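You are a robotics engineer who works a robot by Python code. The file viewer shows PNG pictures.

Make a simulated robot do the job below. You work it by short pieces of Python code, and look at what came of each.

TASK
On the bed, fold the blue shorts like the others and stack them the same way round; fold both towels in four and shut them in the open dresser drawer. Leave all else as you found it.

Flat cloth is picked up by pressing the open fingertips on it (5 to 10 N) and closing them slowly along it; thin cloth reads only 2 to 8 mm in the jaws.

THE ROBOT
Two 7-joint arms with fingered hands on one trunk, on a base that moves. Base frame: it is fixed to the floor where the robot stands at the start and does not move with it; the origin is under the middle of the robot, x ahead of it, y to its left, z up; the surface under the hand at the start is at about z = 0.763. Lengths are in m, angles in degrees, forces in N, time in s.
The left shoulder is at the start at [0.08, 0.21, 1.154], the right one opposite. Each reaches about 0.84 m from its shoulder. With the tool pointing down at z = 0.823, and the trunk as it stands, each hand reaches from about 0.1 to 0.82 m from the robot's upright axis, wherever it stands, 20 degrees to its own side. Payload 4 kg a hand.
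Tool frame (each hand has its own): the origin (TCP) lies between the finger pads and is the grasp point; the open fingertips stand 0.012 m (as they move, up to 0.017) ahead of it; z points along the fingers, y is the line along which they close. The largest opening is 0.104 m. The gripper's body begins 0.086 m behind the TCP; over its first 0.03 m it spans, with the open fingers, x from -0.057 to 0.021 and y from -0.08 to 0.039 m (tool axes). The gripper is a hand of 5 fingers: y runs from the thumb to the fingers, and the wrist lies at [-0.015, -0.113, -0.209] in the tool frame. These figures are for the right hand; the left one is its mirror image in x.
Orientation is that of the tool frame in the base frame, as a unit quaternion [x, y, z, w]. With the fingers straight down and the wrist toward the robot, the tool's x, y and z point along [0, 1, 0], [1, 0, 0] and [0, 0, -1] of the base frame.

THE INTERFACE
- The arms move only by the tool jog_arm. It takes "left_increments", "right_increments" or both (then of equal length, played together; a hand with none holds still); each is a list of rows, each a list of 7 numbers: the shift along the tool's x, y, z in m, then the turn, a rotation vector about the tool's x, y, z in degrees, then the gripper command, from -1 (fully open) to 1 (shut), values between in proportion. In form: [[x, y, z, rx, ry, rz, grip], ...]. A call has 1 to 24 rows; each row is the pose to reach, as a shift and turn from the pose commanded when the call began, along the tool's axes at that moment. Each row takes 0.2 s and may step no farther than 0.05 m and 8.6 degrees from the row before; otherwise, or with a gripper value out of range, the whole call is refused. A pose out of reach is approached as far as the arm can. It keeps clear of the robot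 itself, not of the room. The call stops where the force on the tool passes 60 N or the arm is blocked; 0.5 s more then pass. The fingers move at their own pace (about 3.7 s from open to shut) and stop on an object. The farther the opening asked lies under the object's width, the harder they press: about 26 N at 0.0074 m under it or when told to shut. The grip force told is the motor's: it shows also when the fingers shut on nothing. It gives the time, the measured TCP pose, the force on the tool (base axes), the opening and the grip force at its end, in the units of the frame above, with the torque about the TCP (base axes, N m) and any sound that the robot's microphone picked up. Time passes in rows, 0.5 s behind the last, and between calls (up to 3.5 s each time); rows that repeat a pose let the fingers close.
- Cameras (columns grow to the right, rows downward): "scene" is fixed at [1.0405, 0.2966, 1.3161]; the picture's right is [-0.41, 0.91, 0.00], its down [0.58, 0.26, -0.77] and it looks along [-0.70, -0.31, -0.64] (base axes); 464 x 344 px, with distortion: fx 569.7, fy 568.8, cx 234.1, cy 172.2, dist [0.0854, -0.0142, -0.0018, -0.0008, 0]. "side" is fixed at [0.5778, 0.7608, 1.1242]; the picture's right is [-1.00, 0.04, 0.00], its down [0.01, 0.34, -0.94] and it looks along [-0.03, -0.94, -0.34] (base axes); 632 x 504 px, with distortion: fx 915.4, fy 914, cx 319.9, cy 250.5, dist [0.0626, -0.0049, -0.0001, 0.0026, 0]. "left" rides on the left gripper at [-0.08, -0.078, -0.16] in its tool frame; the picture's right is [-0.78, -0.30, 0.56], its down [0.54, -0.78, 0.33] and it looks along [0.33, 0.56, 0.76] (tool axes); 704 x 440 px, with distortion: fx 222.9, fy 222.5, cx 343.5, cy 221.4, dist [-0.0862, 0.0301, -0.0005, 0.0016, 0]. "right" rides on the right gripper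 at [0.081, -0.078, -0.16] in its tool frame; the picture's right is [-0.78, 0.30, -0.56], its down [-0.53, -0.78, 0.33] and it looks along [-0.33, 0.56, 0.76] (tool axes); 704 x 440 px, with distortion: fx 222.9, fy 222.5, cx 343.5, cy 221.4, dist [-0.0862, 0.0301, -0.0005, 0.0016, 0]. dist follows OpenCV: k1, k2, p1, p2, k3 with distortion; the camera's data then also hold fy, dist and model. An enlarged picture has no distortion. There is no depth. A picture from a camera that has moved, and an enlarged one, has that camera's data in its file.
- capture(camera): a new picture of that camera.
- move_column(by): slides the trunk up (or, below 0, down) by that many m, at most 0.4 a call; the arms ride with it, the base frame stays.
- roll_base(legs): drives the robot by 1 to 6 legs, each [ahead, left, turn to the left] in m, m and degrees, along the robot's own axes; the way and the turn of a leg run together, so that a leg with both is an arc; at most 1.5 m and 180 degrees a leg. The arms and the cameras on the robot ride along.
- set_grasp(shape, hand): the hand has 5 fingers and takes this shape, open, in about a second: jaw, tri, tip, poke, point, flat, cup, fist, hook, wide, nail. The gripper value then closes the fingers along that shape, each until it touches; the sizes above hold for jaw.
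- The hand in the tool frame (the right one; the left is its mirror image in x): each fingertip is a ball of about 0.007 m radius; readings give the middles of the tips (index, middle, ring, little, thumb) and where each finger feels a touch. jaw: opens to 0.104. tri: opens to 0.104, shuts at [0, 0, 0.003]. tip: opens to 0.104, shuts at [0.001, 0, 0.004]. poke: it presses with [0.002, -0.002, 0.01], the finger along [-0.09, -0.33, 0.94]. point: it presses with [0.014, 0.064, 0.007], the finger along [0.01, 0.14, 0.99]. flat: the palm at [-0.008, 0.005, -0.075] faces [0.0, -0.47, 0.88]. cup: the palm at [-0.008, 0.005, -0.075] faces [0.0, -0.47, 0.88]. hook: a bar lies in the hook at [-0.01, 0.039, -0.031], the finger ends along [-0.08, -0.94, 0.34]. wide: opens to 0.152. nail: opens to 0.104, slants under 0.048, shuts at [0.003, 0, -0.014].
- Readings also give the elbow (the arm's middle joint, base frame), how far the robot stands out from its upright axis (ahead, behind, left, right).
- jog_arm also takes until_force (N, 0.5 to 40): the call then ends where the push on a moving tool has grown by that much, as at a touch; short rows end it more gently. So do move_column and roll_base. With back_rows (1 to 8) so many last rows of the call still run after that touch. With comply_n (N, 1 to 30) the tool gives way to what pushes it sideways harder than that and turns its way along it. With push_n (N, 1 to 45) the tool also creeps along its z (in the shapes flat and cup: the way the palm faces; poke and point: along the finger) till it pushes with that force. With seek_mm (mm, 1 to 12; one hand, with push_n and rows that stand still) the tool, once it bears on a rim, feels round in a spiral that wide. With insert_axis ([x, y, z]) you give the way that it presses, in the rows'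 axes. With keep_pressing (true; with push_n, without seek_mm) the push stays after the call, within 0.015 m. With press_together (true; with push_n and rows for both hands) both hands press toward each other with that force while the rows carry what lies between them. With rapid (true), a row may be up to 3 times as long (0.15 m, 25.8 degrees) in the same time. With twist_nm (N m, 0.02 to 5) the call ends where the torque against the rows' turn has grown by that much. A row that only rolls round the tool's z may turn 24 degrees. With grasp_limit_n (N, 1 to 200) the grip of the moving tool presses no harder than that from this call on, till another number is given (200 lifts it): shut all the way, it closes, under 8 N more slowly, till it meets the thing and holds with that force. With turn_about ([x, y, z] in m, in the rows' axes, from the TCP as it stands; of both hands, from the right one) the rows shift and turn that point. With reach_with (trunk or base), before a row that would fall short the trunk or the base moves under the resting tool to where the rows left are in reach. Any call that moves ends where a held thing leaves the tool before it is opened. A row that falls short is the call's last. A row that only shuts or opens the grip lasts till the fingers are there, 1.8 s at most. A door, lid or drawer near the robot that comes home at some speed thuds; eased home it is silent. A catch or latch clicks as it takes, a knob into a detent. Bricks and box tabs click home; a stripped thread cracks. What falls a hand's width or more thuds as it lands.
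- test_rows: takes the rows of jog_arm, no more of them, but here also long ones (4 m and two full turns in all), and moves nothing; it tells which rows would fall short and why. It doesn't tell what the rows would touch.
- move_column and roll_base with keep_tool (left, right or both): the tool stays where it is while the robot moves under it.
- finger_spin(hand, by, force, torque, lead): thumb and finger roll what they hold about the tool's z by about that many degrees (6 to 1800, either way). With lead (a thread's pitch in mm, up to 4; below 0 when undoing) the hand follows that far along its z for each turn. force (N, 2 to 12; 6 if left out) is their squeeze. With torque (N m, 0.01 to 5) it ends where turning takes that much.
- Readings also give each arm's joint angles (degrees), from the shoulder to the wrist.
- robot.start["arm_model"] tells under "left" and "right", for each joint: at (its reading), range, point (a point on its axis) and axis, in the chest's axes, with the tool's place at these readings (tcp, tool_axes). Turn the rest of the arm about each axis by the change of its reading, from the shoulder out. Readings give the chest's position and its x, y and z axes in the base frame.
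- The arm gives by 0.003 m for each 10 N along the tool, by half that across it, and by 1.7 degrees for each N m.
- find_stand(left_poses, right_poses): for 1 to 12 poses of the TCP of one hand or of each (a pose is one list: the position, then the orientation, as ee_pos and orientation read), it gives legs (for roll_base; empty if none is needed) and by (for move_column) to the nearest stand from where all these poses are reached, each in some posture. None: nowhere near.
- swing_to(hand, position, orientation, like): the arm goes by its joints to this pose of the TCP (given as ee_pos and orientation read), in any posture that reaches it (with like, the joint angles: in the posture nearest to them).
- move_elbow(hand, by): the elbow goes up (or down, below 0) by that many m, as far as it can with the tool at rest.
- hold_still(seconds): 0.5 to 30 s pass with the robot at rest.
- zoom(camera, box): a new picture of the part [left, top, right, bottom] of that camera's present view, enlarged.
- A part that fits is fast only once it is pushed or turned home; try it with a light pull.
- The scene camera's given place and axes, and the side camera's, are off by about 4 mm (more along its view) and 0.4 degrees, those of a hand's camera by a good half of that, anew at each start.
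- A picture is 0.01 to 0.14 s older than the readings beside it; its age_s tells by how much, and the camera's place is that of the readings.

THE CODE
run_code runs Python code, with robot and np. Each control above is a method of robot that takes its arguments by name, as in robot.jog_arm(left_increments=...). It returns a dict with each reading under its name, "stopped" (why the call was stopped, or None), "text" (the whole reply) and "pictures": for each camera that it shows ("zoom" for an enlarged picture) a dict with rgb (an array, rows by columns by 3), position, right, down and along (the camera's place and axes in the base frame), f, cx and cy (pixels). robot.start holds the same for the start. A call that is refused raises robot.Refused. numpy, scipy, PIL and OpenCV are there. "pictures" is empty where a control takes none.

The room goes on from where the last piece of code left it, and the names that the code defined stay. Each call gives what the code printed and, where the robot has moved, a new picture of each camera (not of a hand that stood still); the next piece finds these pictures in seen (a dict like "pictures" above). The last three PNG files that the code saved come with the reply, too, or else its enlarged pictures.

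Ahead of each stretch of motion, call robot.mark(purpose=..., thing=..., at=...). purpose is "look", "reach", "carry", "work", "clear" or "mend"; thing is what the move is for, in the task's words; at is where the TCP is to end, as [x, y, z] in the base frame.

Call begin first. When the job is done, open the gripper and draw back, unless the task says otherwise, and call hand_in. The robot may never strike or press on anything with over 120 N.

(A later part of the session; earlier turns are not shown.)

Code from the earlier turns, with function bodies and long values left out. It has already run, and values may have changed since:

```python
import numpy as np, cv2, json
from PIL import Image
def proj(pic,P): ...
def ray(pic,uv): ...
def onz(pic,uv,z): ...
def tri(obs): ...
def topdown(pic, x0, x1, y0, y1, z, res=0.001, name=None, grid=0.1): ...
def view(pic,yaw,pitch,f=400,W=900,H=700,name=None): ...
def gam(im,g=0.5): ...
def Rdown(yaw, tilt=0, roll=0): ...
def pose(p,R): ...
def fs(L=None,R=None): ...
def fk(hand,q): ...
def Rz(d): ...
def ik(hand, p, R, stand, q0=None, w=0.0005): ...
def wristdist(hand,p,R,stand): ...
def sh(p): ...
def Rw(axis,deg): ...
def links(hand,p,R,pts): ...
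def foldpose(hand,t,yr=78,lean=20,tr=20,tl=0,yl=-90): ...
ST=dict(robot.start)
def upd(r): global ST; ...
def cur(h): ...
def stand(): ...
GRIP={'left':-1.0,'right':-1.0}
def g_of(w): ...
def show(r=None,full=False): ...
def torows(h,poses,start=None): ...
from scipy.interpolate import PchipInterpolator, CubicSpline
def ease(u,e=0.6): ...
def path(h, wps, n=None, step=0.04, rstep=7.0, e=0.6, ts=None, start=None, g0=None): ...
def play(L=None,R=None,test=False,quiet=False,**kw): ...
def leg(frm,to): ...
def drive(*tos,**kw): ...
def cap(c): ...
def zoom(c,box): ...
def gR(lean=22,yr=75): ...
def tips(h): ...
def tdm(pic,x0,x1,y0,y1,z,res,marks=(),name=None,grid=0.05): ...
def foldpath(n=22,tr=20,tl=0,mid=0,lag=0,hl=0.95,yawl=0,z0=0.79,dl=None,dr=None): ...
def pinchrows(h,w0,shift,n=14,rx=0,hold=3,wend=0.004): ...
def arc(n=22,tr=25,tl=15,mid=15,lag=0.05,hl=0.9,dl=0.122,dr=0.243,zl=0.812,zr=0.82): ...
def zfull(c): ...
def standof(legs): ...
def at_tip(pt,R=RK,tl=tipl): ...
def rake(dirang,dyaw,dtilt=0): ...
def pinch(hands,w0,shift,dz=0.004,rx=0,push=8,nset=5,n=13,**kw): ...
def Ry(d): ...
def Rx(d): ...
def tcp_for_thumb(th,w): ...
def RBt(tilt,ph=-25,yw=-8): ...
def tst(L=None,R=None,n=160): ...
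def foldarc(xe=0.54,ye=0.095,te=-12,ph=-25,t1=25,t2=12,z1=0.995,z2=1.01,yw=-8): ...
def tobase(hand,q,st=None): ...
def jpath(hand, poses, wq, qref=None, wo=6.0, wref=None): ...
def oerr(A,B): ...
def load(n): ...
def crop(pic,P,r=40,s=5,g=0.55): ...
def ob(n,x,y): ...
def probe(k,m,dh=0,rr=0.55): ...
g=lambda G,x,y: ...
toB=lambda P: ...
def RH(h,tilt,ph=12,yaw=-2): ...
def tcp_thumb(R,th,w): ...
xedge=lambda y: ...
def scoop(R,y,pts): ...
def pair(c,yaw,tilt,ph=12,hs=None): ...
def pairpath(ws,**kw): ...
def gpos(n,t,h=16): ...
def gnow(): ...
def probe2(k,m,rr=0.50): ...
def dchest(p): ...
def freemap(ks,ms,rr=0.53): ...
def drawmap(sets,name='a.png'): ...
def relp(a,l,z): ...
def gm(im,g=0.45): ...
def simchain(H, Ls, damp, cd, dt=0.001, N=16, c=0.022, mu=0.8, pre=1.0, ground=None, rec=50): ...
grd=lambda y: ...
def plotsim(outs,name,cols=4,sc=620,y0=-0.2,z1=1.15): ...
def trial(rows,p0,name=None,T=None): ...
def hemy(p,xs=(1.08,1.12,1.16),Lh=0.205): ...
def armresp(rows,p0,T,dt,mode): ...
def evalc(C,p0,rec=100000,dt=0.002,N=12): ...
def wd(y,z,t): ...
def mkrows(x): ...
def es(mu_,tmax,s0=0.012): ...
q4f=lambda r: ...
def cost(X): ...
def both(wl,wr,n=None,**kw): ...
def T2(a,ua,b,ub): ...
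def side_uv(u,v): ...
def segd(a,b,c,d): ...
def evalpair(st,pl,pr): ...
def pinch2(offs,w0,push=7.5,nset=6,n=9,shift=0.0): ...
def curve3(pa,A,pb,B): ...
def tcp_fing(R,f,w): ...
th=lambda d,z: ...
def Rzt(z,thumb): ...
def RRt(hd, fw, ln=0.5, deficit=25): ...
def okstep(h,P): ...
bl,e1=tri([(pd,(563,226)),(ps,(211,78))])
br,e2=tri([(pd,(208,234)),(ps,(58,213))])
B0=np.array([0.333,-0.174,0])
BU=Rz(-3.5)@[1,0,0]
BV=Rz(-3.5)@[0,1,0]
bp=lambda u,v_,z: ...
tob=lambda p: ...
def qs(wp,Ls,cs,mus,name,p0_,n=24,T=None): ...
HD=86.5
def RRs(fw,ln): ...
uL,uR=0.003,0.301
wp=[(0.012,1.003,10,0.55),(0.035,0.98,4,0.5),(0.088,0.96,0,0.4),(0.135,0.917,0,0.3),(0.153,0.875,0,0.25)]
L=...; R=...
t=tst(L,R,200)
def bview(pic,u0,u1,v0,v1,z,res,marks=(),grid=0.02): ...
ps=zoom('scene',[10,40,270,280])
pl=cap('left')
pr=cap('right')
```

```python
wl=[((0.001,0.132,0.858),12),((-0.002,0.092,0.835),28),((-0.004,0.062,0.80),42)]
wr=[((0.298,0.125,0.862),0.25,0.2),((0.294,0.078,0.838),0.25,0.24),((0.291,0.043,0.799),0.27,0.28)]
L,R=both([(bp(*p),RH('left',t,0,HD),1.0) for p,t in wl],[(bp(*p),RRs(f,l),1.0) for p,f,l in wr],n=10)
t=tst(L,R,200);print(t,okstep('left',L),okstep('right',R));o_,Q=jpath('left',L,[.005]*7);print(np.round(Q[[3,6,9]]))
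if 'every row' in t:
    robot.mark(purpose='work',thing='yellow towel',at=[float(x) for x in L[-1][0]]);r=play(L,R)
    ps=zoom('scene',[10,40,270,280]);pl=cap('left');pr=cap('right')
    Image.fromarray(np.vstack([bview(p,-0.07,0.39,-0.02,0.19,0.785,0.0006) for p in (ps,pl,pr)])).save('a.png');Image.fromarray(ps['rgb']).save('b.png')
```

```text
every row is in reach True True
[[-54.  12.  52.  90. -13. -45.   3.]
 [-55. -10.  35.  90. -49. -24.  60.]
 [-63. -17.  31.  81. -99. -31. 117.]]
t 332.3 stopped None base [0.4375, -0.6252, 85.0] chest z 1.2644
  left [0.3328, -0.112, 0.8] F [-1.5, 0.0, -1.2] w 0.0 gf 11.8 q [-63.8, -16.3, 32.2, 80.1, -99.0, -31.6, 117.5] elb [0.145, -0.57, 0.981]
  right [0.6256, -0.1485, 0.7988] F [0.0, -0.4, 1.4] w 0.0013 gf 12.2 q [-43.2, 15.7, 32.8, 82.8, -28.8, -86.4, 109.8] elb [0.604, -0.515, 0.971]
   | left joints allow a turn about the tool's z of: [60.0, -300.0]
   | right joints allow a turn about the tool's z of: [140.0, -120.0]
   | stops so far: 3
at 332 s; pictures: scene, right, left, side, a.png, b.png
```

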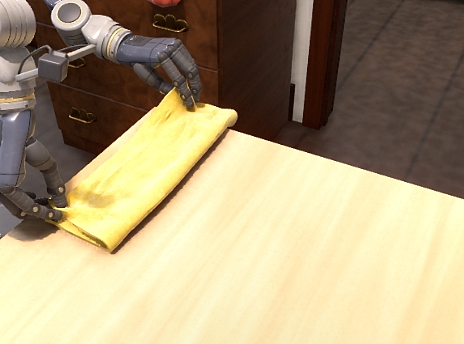

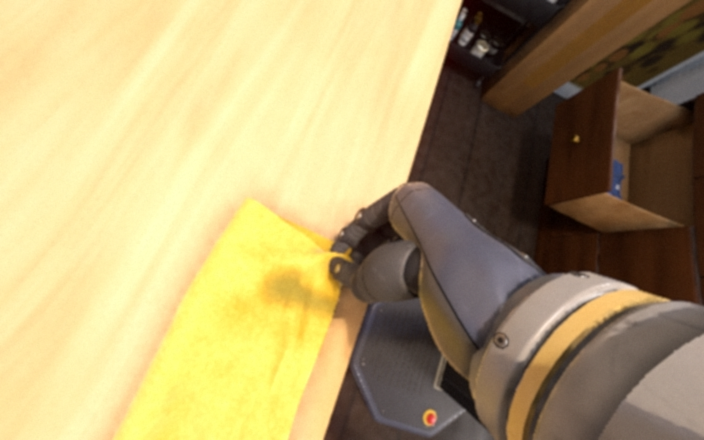

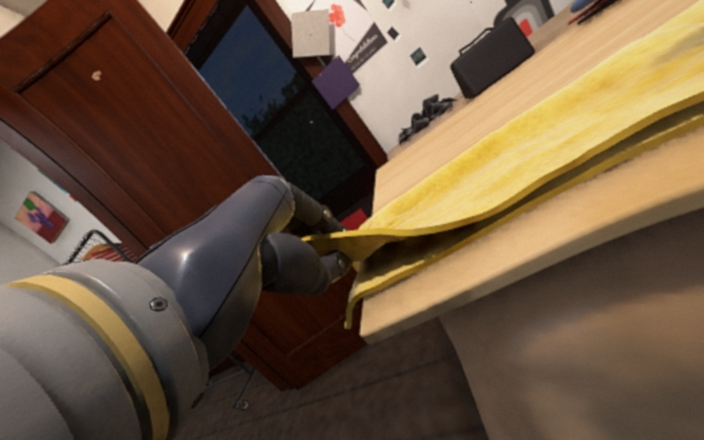

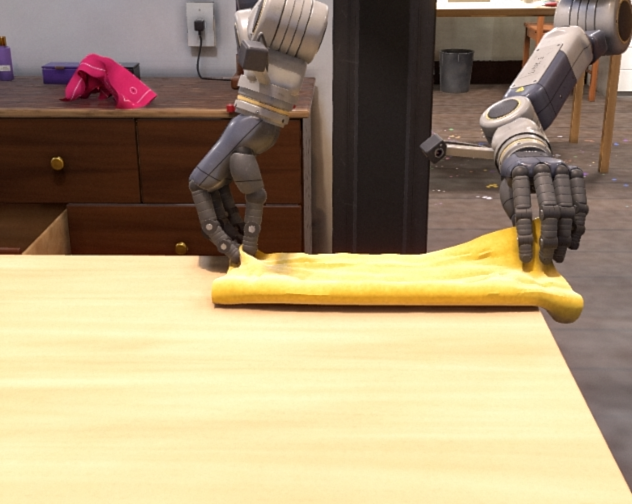

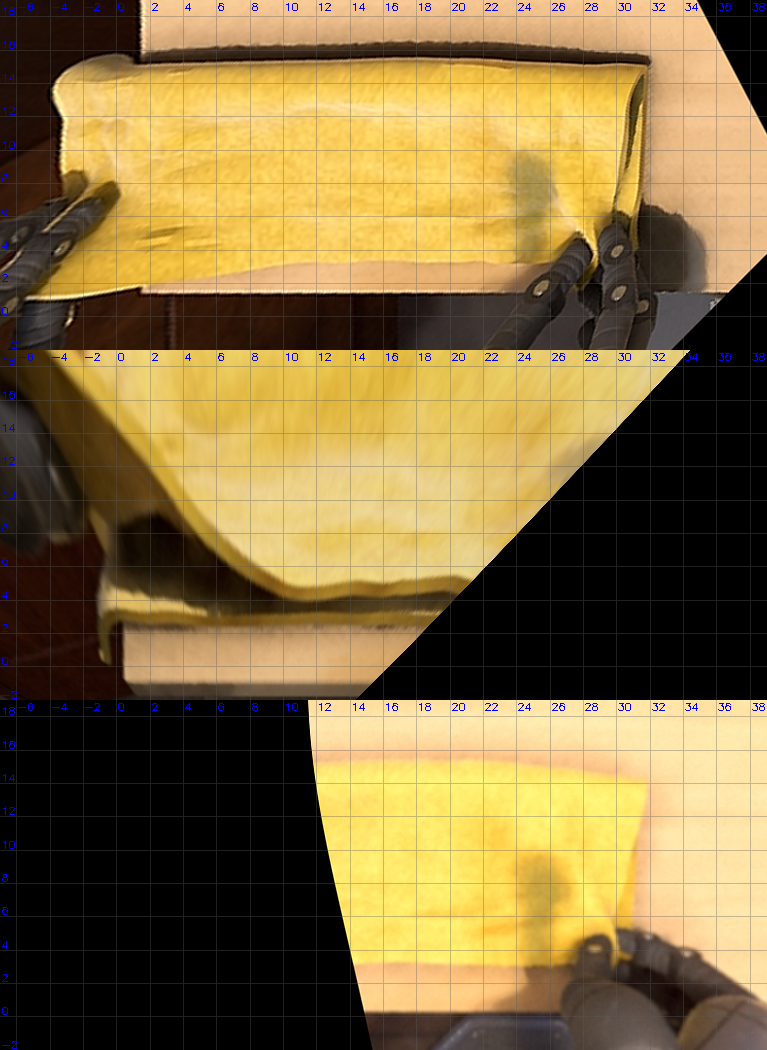

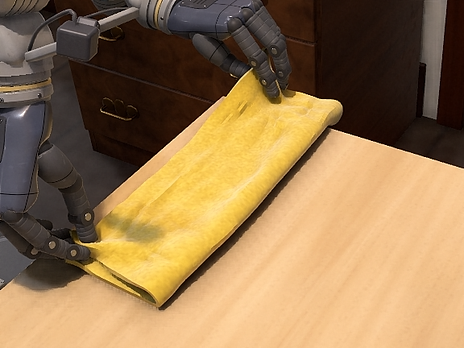

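```python
p,Rm=cur('left');th=p+Rm@np.array([0,-0.005,0.002]);L=[]
for b,dz,w in [(0.001,0.0,0.008),(0.002,-0.001,0.014),(0.004,-0.002,0.02),(0.007,-0.003,0.026),(0.012,-0.003,0.032),(0.02,-0.003,0.038),(0.03,-0.003,0.044),(0.043,-0.001,0.05),(0.058,0.004,0.055),(0.07,0.012,0.055),(0.078,0.024,0.055)]:
    L.append((th-b*BV+[0,0,dz]-Rm@np.array([0,-(w/2+0.007),0.002]),Rm,g_of(w)))
p,Rm=cur('right');R=[]
for du,dz,w in [(0,0.0,0.008),(0.001,0.001,0.014),(0.003,0.002,0.02),(0.005,0.004,0.026),(0.007,0.008,0.032),(0.01,0.018,0.036),(0.016,0.036,0.04),(0.028,0.06,0.04),(0.045,0.085,0.04),(0.06,0.105,0.04),(0.07,0.115,0.04)]:
    R.append((p+du*BU+[0,0,dz],Rm,g_of(w)))
R=[(a,Rz(HD)@Rzt([0.27+0.3*max(0,i-5)/5,0.28,-0.8],[0.15,1,0]),g) for i,(a,b,g) in enumerate(R)]
t=tst(L,R,200);print(t,okstep('left',L),okstep('right',R))
if 'every row' in t:
    robot.mark(purpose='clear',thing='yellow towel',at=[float(x) for x in L[-1][0]]);r=play(L,R)
    ps=zoom('scene',[10,60,270,280]);pl=cap('left');zl=zoom('left',[330,190,490,330]);zs=zoom('side',[490,240,610,340])
    Image.fromarray(np.vstack([bview(p,-0.07,0.39,-0.02,0.19,0.782,0.0006) for p in (ps,pl)])).save('a.png');Image.fromarray(zl['rgb']).save('b.png');Image.fromarray(zs['rgb']).save('c.png')
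```

```text
every row is in reach True True
t 335.0 stopped None base [0.4375, -0.6252, 85.0] chest z 1.2644
  left [0.3288, -0.168, 0.844] F [-0.7, 1.9, -1.7] w 0.0554 gf 0.1 q [-59.0, -27.5, 18.8, 96.2, -87.6, -40.1, 107.8] elb [0.098, -0.598, 1.007]
  right [0.6961, -0.1535, 0.9139] F [0.5, 0.0, 0.5] w 0.0398 gf 0.0 q [-40.2, 6.3, 33.9, 108.7, -26.4, -84.9, 103.2] elb [0.634, -0.552, 0.964]
   | left joints allow a turn about the tool's z of: [70.0, -150.0]
   | right joints allow a turn about the tool's z of: [190.0, -190.0]
   | stops so far: 3
at 335 s; pictures: scene, right, left, side, a.png, b.png, c.png
```

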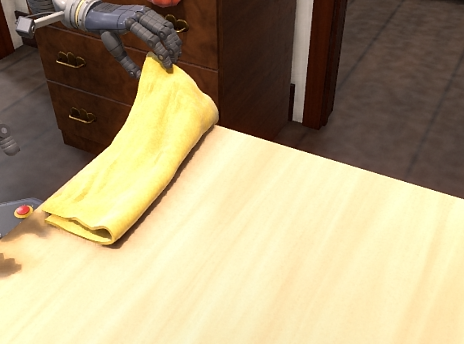

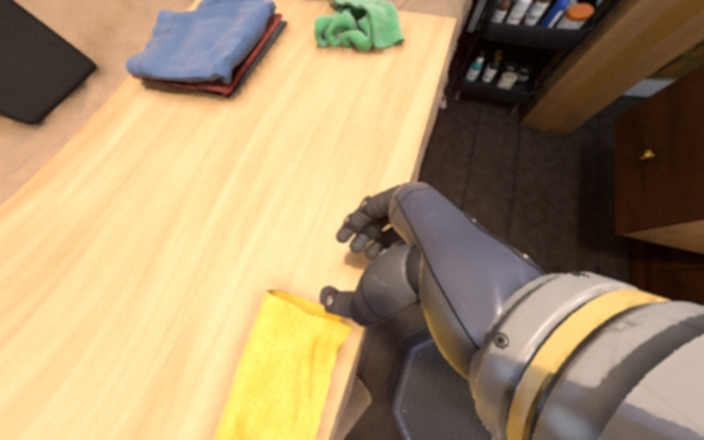

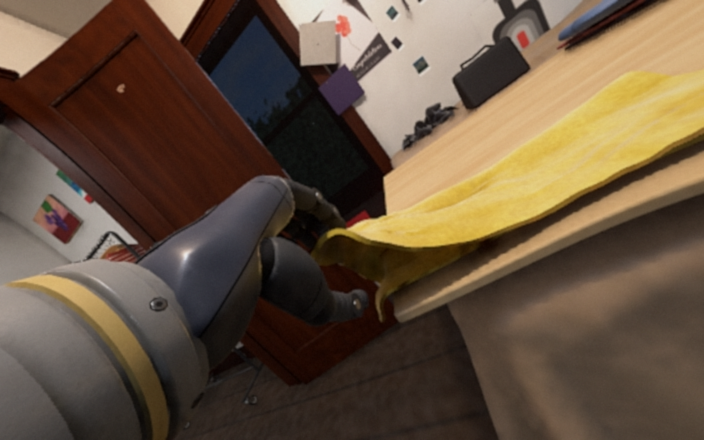

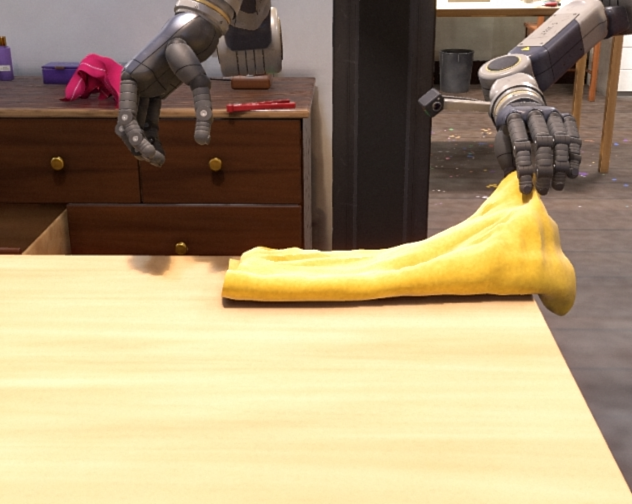

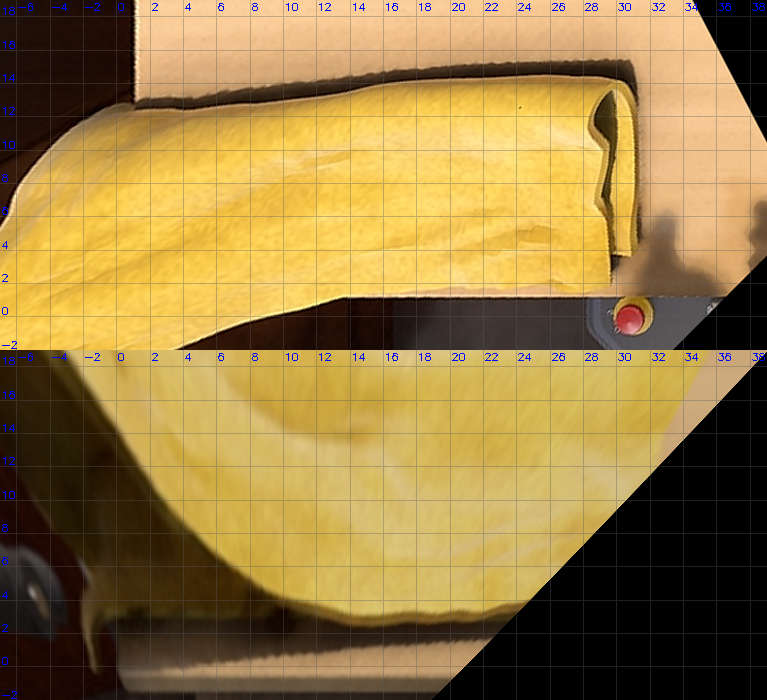

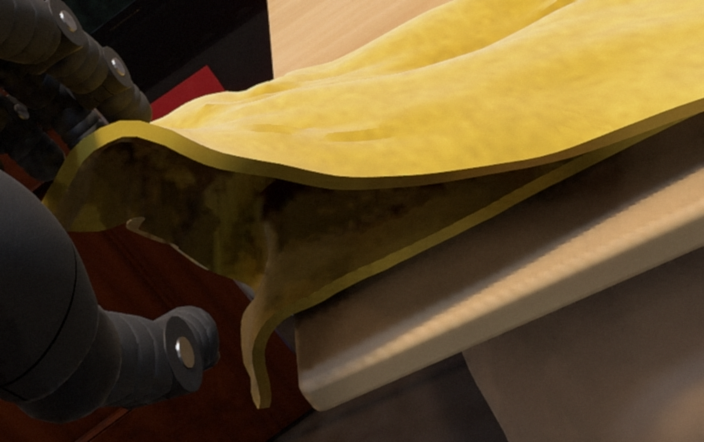

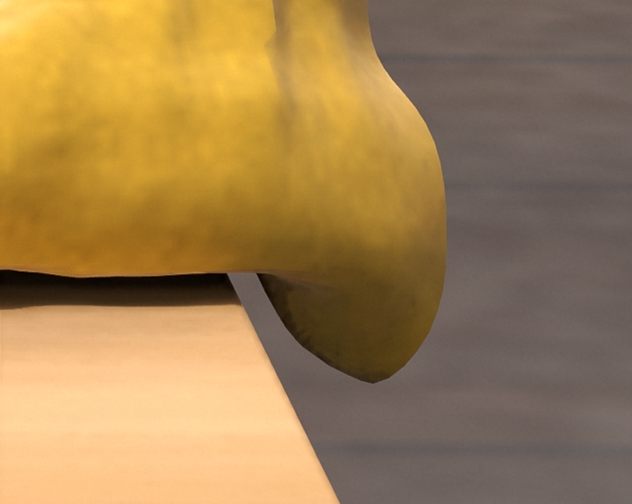

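```python
a=zoom('side',[485,130,595,230]);b=zoom('scene',[120,25,210,100]);c=zoom('left',[280,185,370,275])
Image.fromarray(gm(a['rgb'],0.7)).save('a.png');Image.fromarray(gm(b['rgb'],0.7)).save('b.png');Image.fromarray(gm(c['rgb'],0.5)).save('c.png')
print(ST['left_fingertips']);print([tob(t) for t in tips('left')])
```

```text
[[-0.0059, 0.0345, 0.0042], [0.0118, 0.0345, 0.0047], [0.0275, 0.0349, 0.0003], [0.0425, 0.0372, -0.0126], [0.0004, -0.036, 0.003]]
[array([0.001, 0.034, 0.864]), array([-0.016,  0.034,  0.864]), array([-0.032,  0.032,  0.867]), array([-0.047,  0.025,  0.878]), array([-0.005, -0.019,  0.818])]
at 335 s; pictures: a.png, b.png, c.png
```

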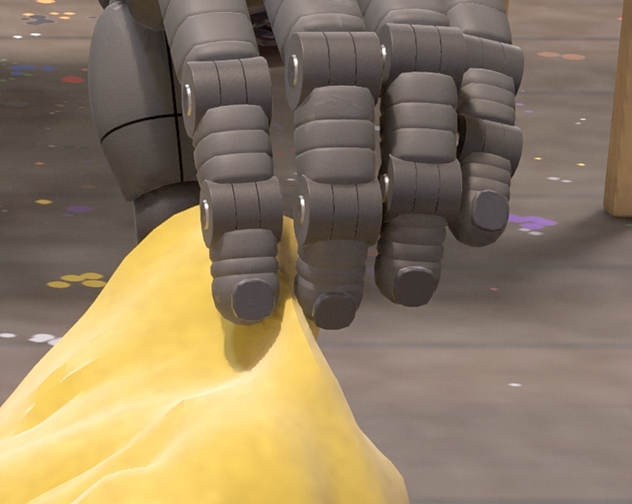

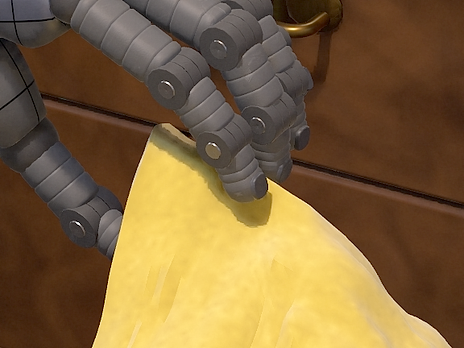

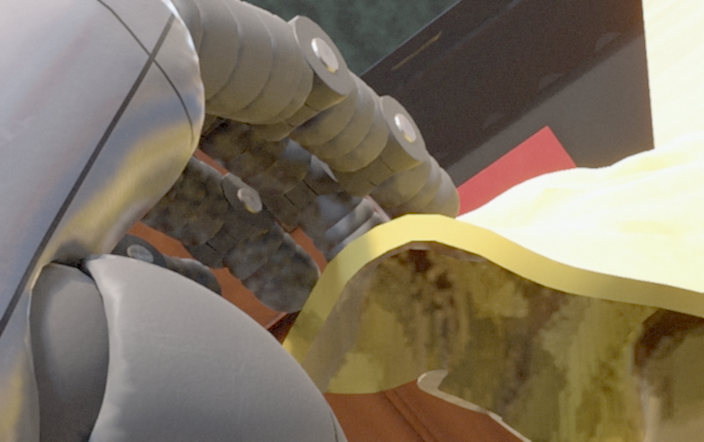

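```python
def tcpW(Rm,W,w): return np.array(W)-Rm@np.array([0.003,w/2+0.004,0.003])
wl=[(tcpW(RH('left',30,3,HD),bp(-0.005,0.072,0.856),0.045),RH('left',30,3,HD),g_of(0.042)),(tcpW(RH('left',18,6,HD),bp(-0.003,0.088,0.83),0.03),RH('left',18,6,HD),g_of(0.03)),(tcpW(RH('left',12,6,HD),bp(-0.002,0.066,0.797),0.03),RH('left',12,6,HD),g_of(0.03))]
Rp=Rz(HD)@Rzt([0.1,0.35,-0.9],[0.1,1,0])
wr=[(bp(0.28,0.06,0.90),None,g_of(0.03)),(bp(0.16,0.075,0.87),Rp,g_of(0.015)),(bp(0.11,0.08,0.83),Rp,g_of(0.012))]
L,R=both(wl,wr,n=11,ts=[1,2,3])
t=tst(L,R,200);print(t,okstep('left',L),okstep('right',R));o_,Q=jpath('left',L,[.005]*7);print(np.round(Q[[3,6,10]]))
print('cam l',tob(L[-1][0]+L[-1][1]@[-0.08,-0.078,-0.16]),'wrist r',tob(R[-1][0]+Rp@[-0.015,-0.113,-0.209]),'body r',tob(R[-1][0]+Rp@[-0.02,-0.05,-0.12]))
```

```text
every row is in reach True False
[[-67. -21.  37.  99. -48. -31.  71.]
 [-90. -17.  65.  95. -12. -38.  42.]
 [-90. -19.  63.  93.  -9. -40.  42.]]
cam l [ 0.064 -0.064  0.944] wrist r [0.079 0.051 1.064] body r [0.105 0.051 0.958]
at 335 s; pictures: scene, side
```

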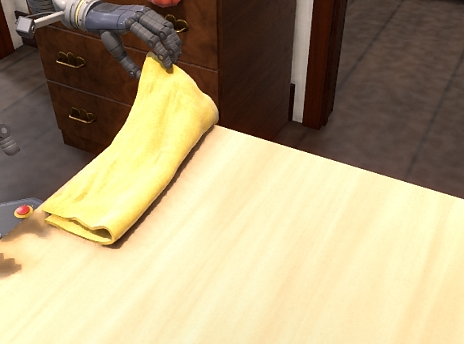

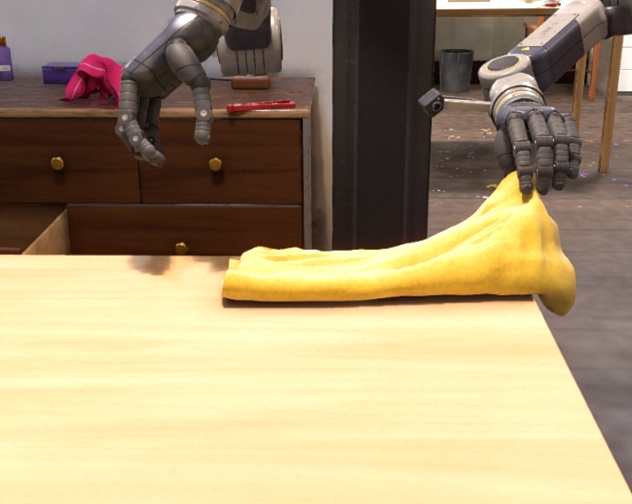

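```python
def both_ok(wl,wr,n0=3,**kw):
    for n in range(n0,60):
        L=path('left',wl,n=n,**kw) if wl else None;R=path('right',wr,n=n,**kw) if wr else None
        if (not L or okstep('left',L)) and (not R or okstep('right',R)): return L,R
def go(L,R,mark=None,**kw):
    t=tst(L,R,260)
    if 'every row' not in t: print('NOT RUN:',t);return None
    if mark: robot.mark(purpose=mark[0],thing=mark[1],at=[float(x) for x in (mark[2] if len(mark)>2 else (L or R)[-1][0])])
    return play(L,R,**kw)
L,R=both_ok(wl,wr,n0=11,ts=[1,2,3])
r=go(L,R,('mend','yellow towel'))
ps=zoom('scene',[10,60,270,280]);pl=cap('left');pr=cap('right')
Image.fromarray(np.vstack([bview(p,-0.07,0.39,-0.02,0.19,0.782,0.0006) for p in (ps,pl,pr)])).save('a.png')
```

```text
t 339.0 stopped None base [0.4375, -0.6252, 85.0] chest z 1.2641
  left [0.3371, -0.1271, 0.7966] F [-1.3, 1.2, 0.6] w 0.0277 gf 0.0 q [-76.8, -13.0, 56.5, 93.6, -7.4, -39.2, 32.1] elb [0.16, -0.552, 0.974]
  right [0.4474, -0.1004, 0.8296] F [-0.9, -1.3, 1.2] w 0.0128 gf 0.1 q [-46.3, 45.8, 28.8, 48.7, -35.8, -94.7, 119.2] elb [0.512, -0.413, 1.043]
   | left joints allow a turn about the tool's z of: [40.0, -70.0]
   | right joints allow a turn about the tool's z of: [60.0, -260.0]
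   | stops so far: 3
at 339 s; pictures: scene, right, left, side, a.png
```

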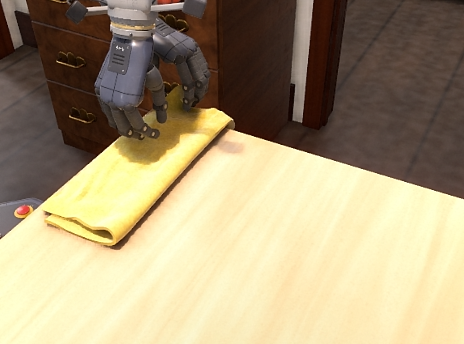

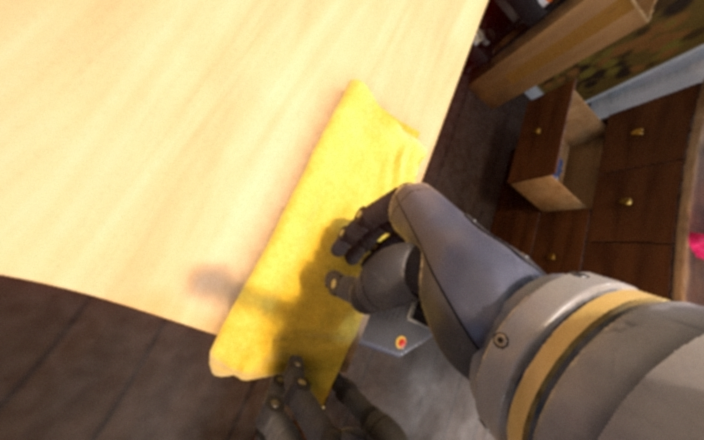

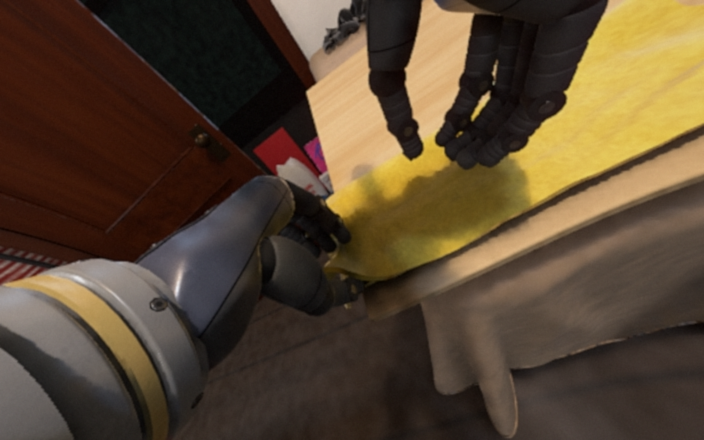

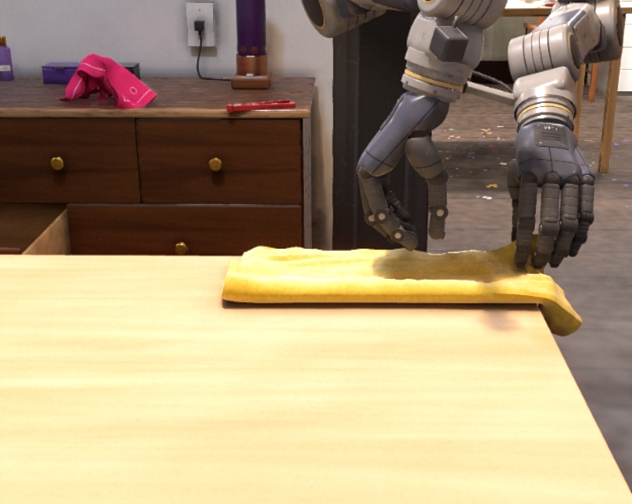

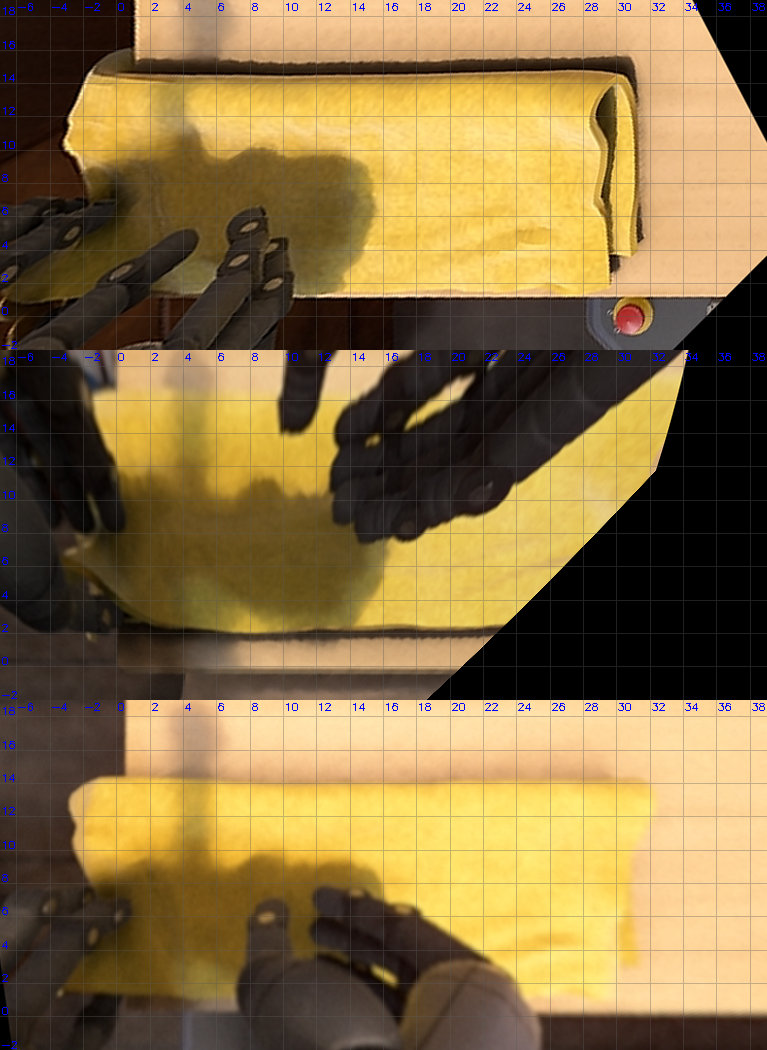

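```python
Rq=Rz(HD)@Rzt([0.03,0.25,-0.95],[0.1,1,0]);io=np.array(ST['right_fingertips'][0])
ix=lambda u,v_,z: bp(u,v_,z)-Rq@io
pL0,RL0=cur('left')
wr=[(ix(0.19,0.015,0.815),Rq,None),(ix(0.215,-0.006,0.79),None,None),(ix(0.215,-0.002,0.7832),None,None),(ix(0.217,0.021,0.7832),None,None),(ix(0.21,0.018,0.80),None,None),(ix(0.16,0.07,0.805),None,None),(ix(0.15,0.08,0.795),None,None)]
wl=[(None,None,None)]*3+[(pL0+0.013*BV+0.003*BU,None,None)]+[(None,None,None)]*3
L,R=both(wl,wr,n=20,ts=[3,5,6,10,11.5,14,15.5],e=0.2);print(okstep('right',R))
print([tob(a+b@np.array(ST['right_fingertips'][k])) for a,b,g in [R[12]] for k in range(5)])
r=go(L,R,('mend','yellow towel'))
ps=zoom('scene',[10,60,270,280]);pl=cap('left');pr=cap('right')
Image.fromarray(np.vstack([bview(p,-0.07,0.39,-0.02,0.19,0.782,0.0006) for p in (ps,pl,pr)])).save('a.png')
```

```text
True
[array([0.217, 0.021, 0.785]), array([0.217, 0.004, 0.785]), array([ 0.216, -0.013,  0.789]), array([ 0.219, -0.03 ,  0.8  ]), array([0.191, 0.017, 0.793])]
t 343.6 stopped None base [0.4375, -0.6252, 85.0] chest z 1.2641
  left [0.3411, -0.1138, 0.7965] F [-0.2, 0.6, 0.1] w 0.0292 gf 0.0 q [-78.2, -8.3, 62.0, 91.4, -5.8, -39.1, 25.4] elb [0.184, -0.548, 0.969]
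  right [0.4759, -0.1074, 0.8026] F [1.5, 0.6, 1.0] w 0.0128 gf 0.1 q [-42.7, 46.9, 27.0, 40.3, -38.9, -94.7, 119.9] elb [0.519, -0.402, 1.046]
   | left joints allow a turn about the tool's z of: [40.0, -60.0]
   | right joints allow a turn about the tool's z of: [30.0, -230.0]
   | stops so far: 3
at 344 s; pictures: scene, right, left, side, a.png
```

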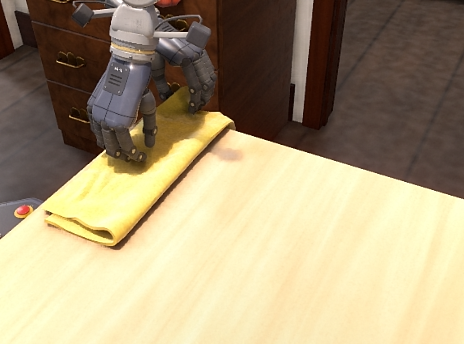

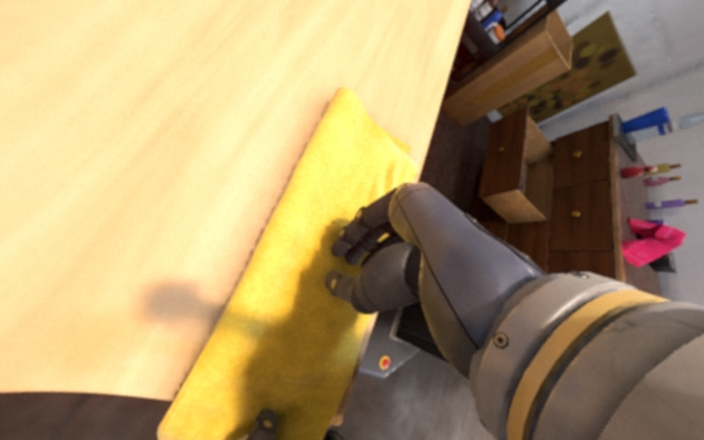

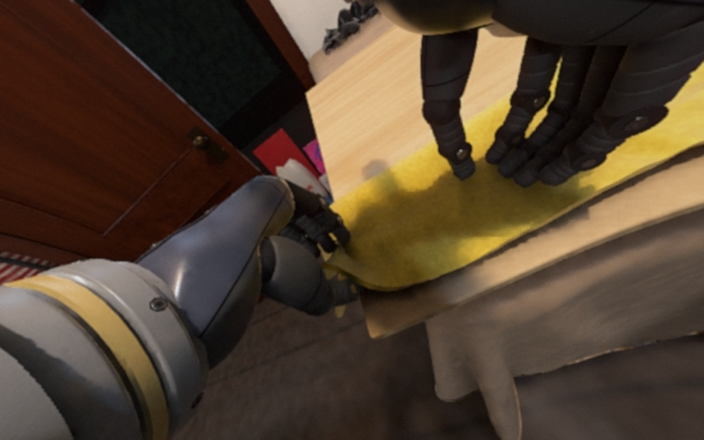

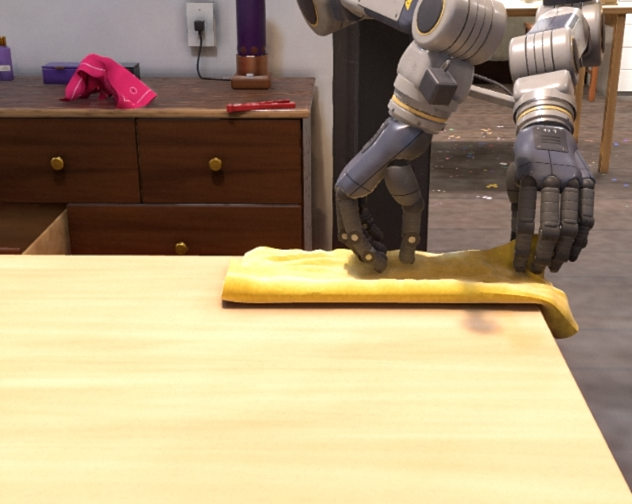

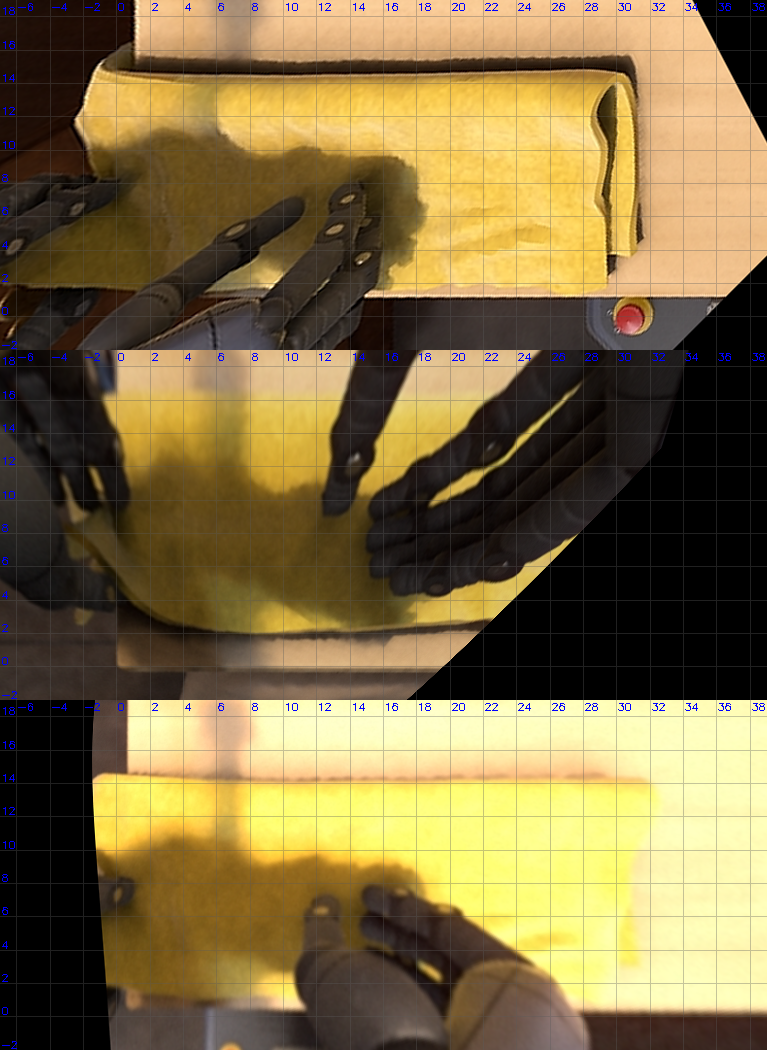

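```python
robot.mark(purpose='mend',thing='yellow towel',at=[float(x) for x in cur('right')[0]+[0,0,-0.008]])
g=GRIP['right'];o=cur('right')[1].T@np.array([0,0,-0.005])
r=upd(robot.jog_arm(right_increments=[[*map(float,o),0,0,0,g]]*4,push_n=7,keep_pressing=True));show(r)
p,Rm=cur('left')
L=path('left',[(p-0.018*BU+[0,0,0.014],None,g_of(0.036)),(p-0.045*BU+[0,0,0.035],None,g_of(0.045))],n=6)
r=go(L,None,('mend','yellow towel'))
a=zoom('side',[490,200,630,345]);c=zoom('left',[300,170,460,330]);Image.fromarray(a['rgb']).save('a.png');Image.fromarray(gm(c['rgb'],0.6)).save('b.png')
```

```text
t 344.8 stopped None base [0.4375, -0.6252, 85.0] chest z 1.2642
  left [0.3412, -0.1141, 0.7966] F [-0.1, 0.7, 0.2] w 0.0292 gf 0.0 q [-78.2, -8.3, 62.1, 91.3, -5.8, -39.0, 25.3] elb [0.184, -0.548, 0.969]
  right [0.4763, -0.1083, 0.7958] F [1.2, 0.5, 2.6] w 0.0128 gf 0.0 q [-42.5, 46.8, 27.0, 39.2, -38.8, -93.6, 120.5] elb [0.52, -0.401, 1.046]
   | left_mean force: [-0.06, 0.74, 0.18]
   | right_mean force: [0.91, 0.88, 1.9]
   | right joints allow a turn about the tool's z of: [30.0, -230.0]
   | stops so far: 3
t 346.5 stopped None base [0.4375, -0.6252, 85.0] chest z 1.2641
  left [0.2964, -0.1116, 0.8314] F [-1.0, -0.2, 0.3] w 0.0434 gf 0.0 q [-77.9, -12.5, 68.3, 98.1, 5.6, -43.9, 15.8] elb [0.165, -0.551, 0.973]
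  right [0.4755, -0.1079, 0.7947] F [2.8, -0.8, 6.8] w 0.0124 gf 0.1 q [-42.4, 47.2, 26.9, 38.1, -39.0, -93.3, 121.0] elb [0.519, -0.4, 1.047]
   | left joints allow a turn about the tool's z of: [50.0, -70.0]
   | stops so far: 3
at 347 s; pictures: scene, right, left, side, a.png, b.png
```

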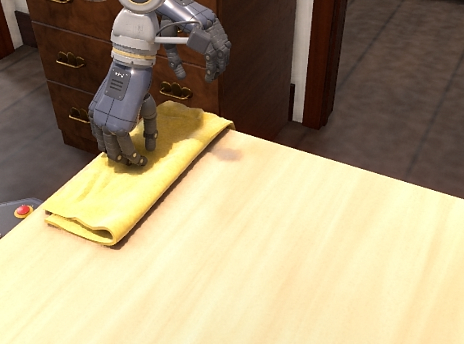

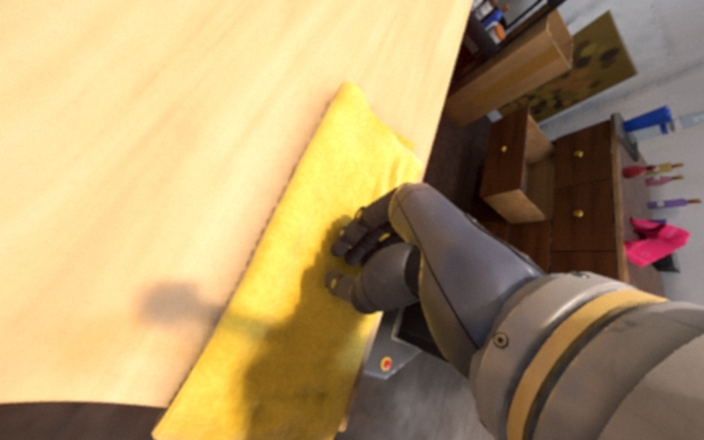

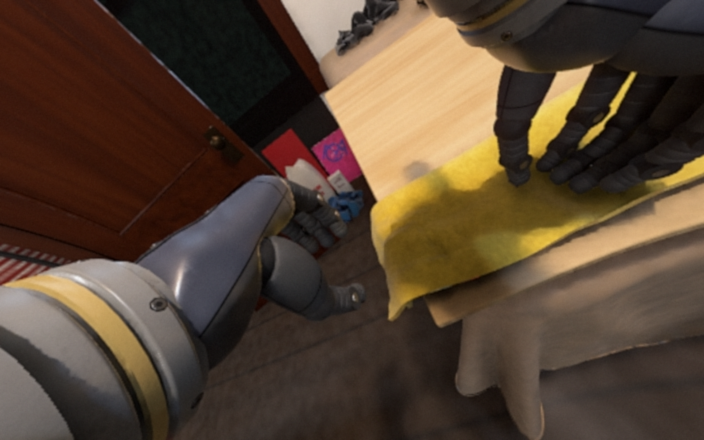

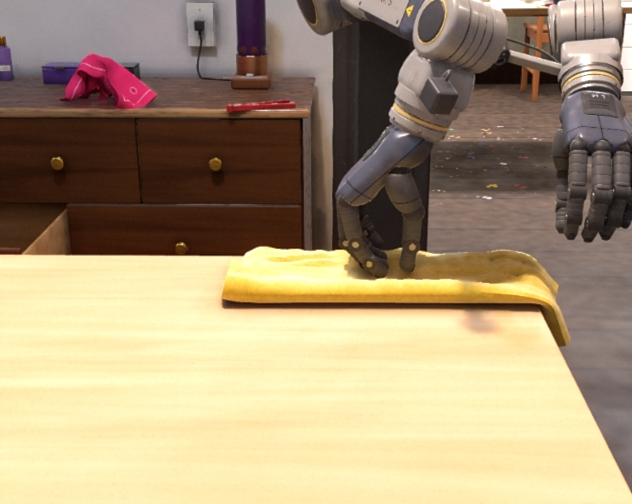

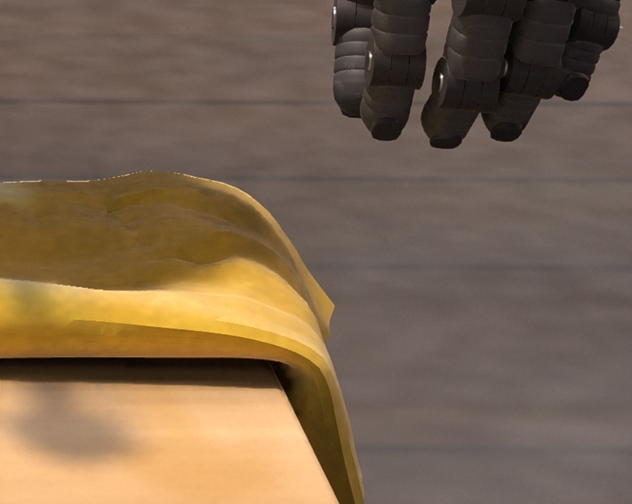

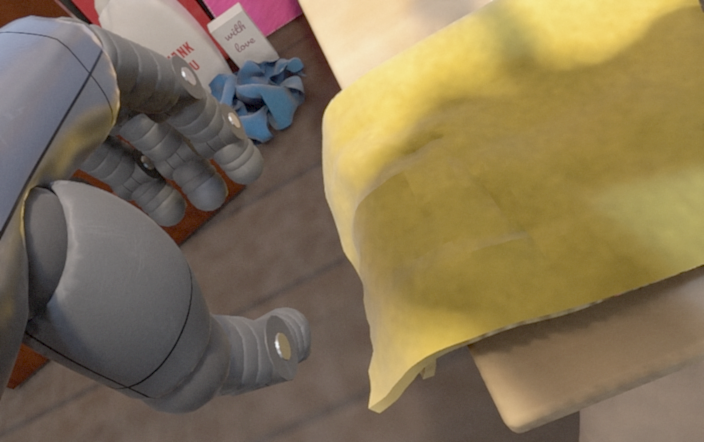

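```python
print('top corner',tob(tri([(a,(333,305)),(c,(372,408))])[0]))
for ch in (1.264,1.19,1.13):
    st=(*stand()[:3],ch)
    for nm,u,z,t in [('pre',-0.04,0.775,55),('mid',0.06,0.95,25),('end',0.275,0.805,-5)]:
        q,e,a_,P=ik('left',bp(u,0.08,z),Rdown(0,t),st,q0=np.array([-10,20,30,80,70,-80,-80.]));print(ch,nm,np.round(q),round(e,3),round(a_,1),np.round(P[3],2))
```

```text
top corner [-0.043  0.029  0.754]
1.264 pre [  26.   45.   14.    2.   62.  -98. -136.] 0.03 10.1 [ 0.17 -0.34  1.04]
1.264 mid [  -1.   36.   16.   66.   54. -104.  -84.] 0.0 0.0 [ 0.26 -0.37  1.01]
1.264 end [-28.  50.   0.  29.  30. -64. -66.] 0.0 0.0 [ 0.35 -0.35  1.06]
1.19 pre [  26.   50.   18.    2.   60. -105. -130.] 0.01 3.2 [ 0.16 -0.32  0.98]
1.19 mid [  -1.   42.   16.   73.   56. -110.  -73.] 0.0 0.0 [ 0.26 -0.34  0.95]
1.19 end [-28.  50.  -0.  43.  27. -76. -59.] 0.0 0.0 [ 0.35 -0.35  0.98]
1.13 pre [  22.   47.   22.   18.   63. -113. -117.] 0.0 0.0 [ 0.18 -0.33  0.91]
1.13 mid [  -0.   48.   14.   76.   58. -114.  -65.] 0.0 0.0 [ 0.26 -0.32  0.92]
1.13 end [-28.  53.  -1.  50.  27. -85. -55.] 0.0 0.0 [ 0.36 -0.34  0.94]
at 347 s; pictures: none, as the robot has not moved
```

```python
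Rq=Rz(HD)@Rzt([0.02,0.03,-1],[0.15,1,0])
R=path('right',[(bp(0.15,0.078,0.815),None,g_of(0.02)),(bp(0.24,0.088,0.82),Rq,g_of(0.025)),(bp(0.255,0.09,0.793),None,None)],n=8)
r=go(None,R,('work','yellow towel'),quiet=True)
p,Rm=cur('right');g=GRIP['right']
P=[(p+[0,0,-0.002],Rm,g)]*3+[(p+[0,0,-0.002]+BU*0.018*i/4,Rm,g) for i in range(1,5)]
r=play(None,P,push_n=6)
a=zoom('side',[490,215,630,355]);c=zoom('left',[320,170,480,330]);Image.fromarray(a['rgb']).save('a.png');Image.fromarray(gm(c['rgb'],0.6)).save('b.png')
```

```text
t 351.0 stopped None base [0.4375, -0.6251, 85.0] chest z 1.2641
  left [0.2961, -0.1112, 0.8316] F [-2.0, 0.2, 0.7] w 0.0434 gf 0.0 q [-77.9, -12.4, 68.4, 98.1, 5.6, -44.0, 15.8] elb [0.166, -0.551, 0.973]
  right [0.6084, -0.1005, 0.7927] F [-5.2, -0.3, 7.5] w 0.0239 gf 0.0 q [-31.3, 43.2, 22.4, 40.0, -47.1, -95.7, 115.4] elb [0.56, -0.391, 1.033]
   | right joints allow a turn about the tool's z of: [30.0, -230.0]
   | stops so far: 3
at 351 s; pictures: scene, right, side, a.png, b.png
```

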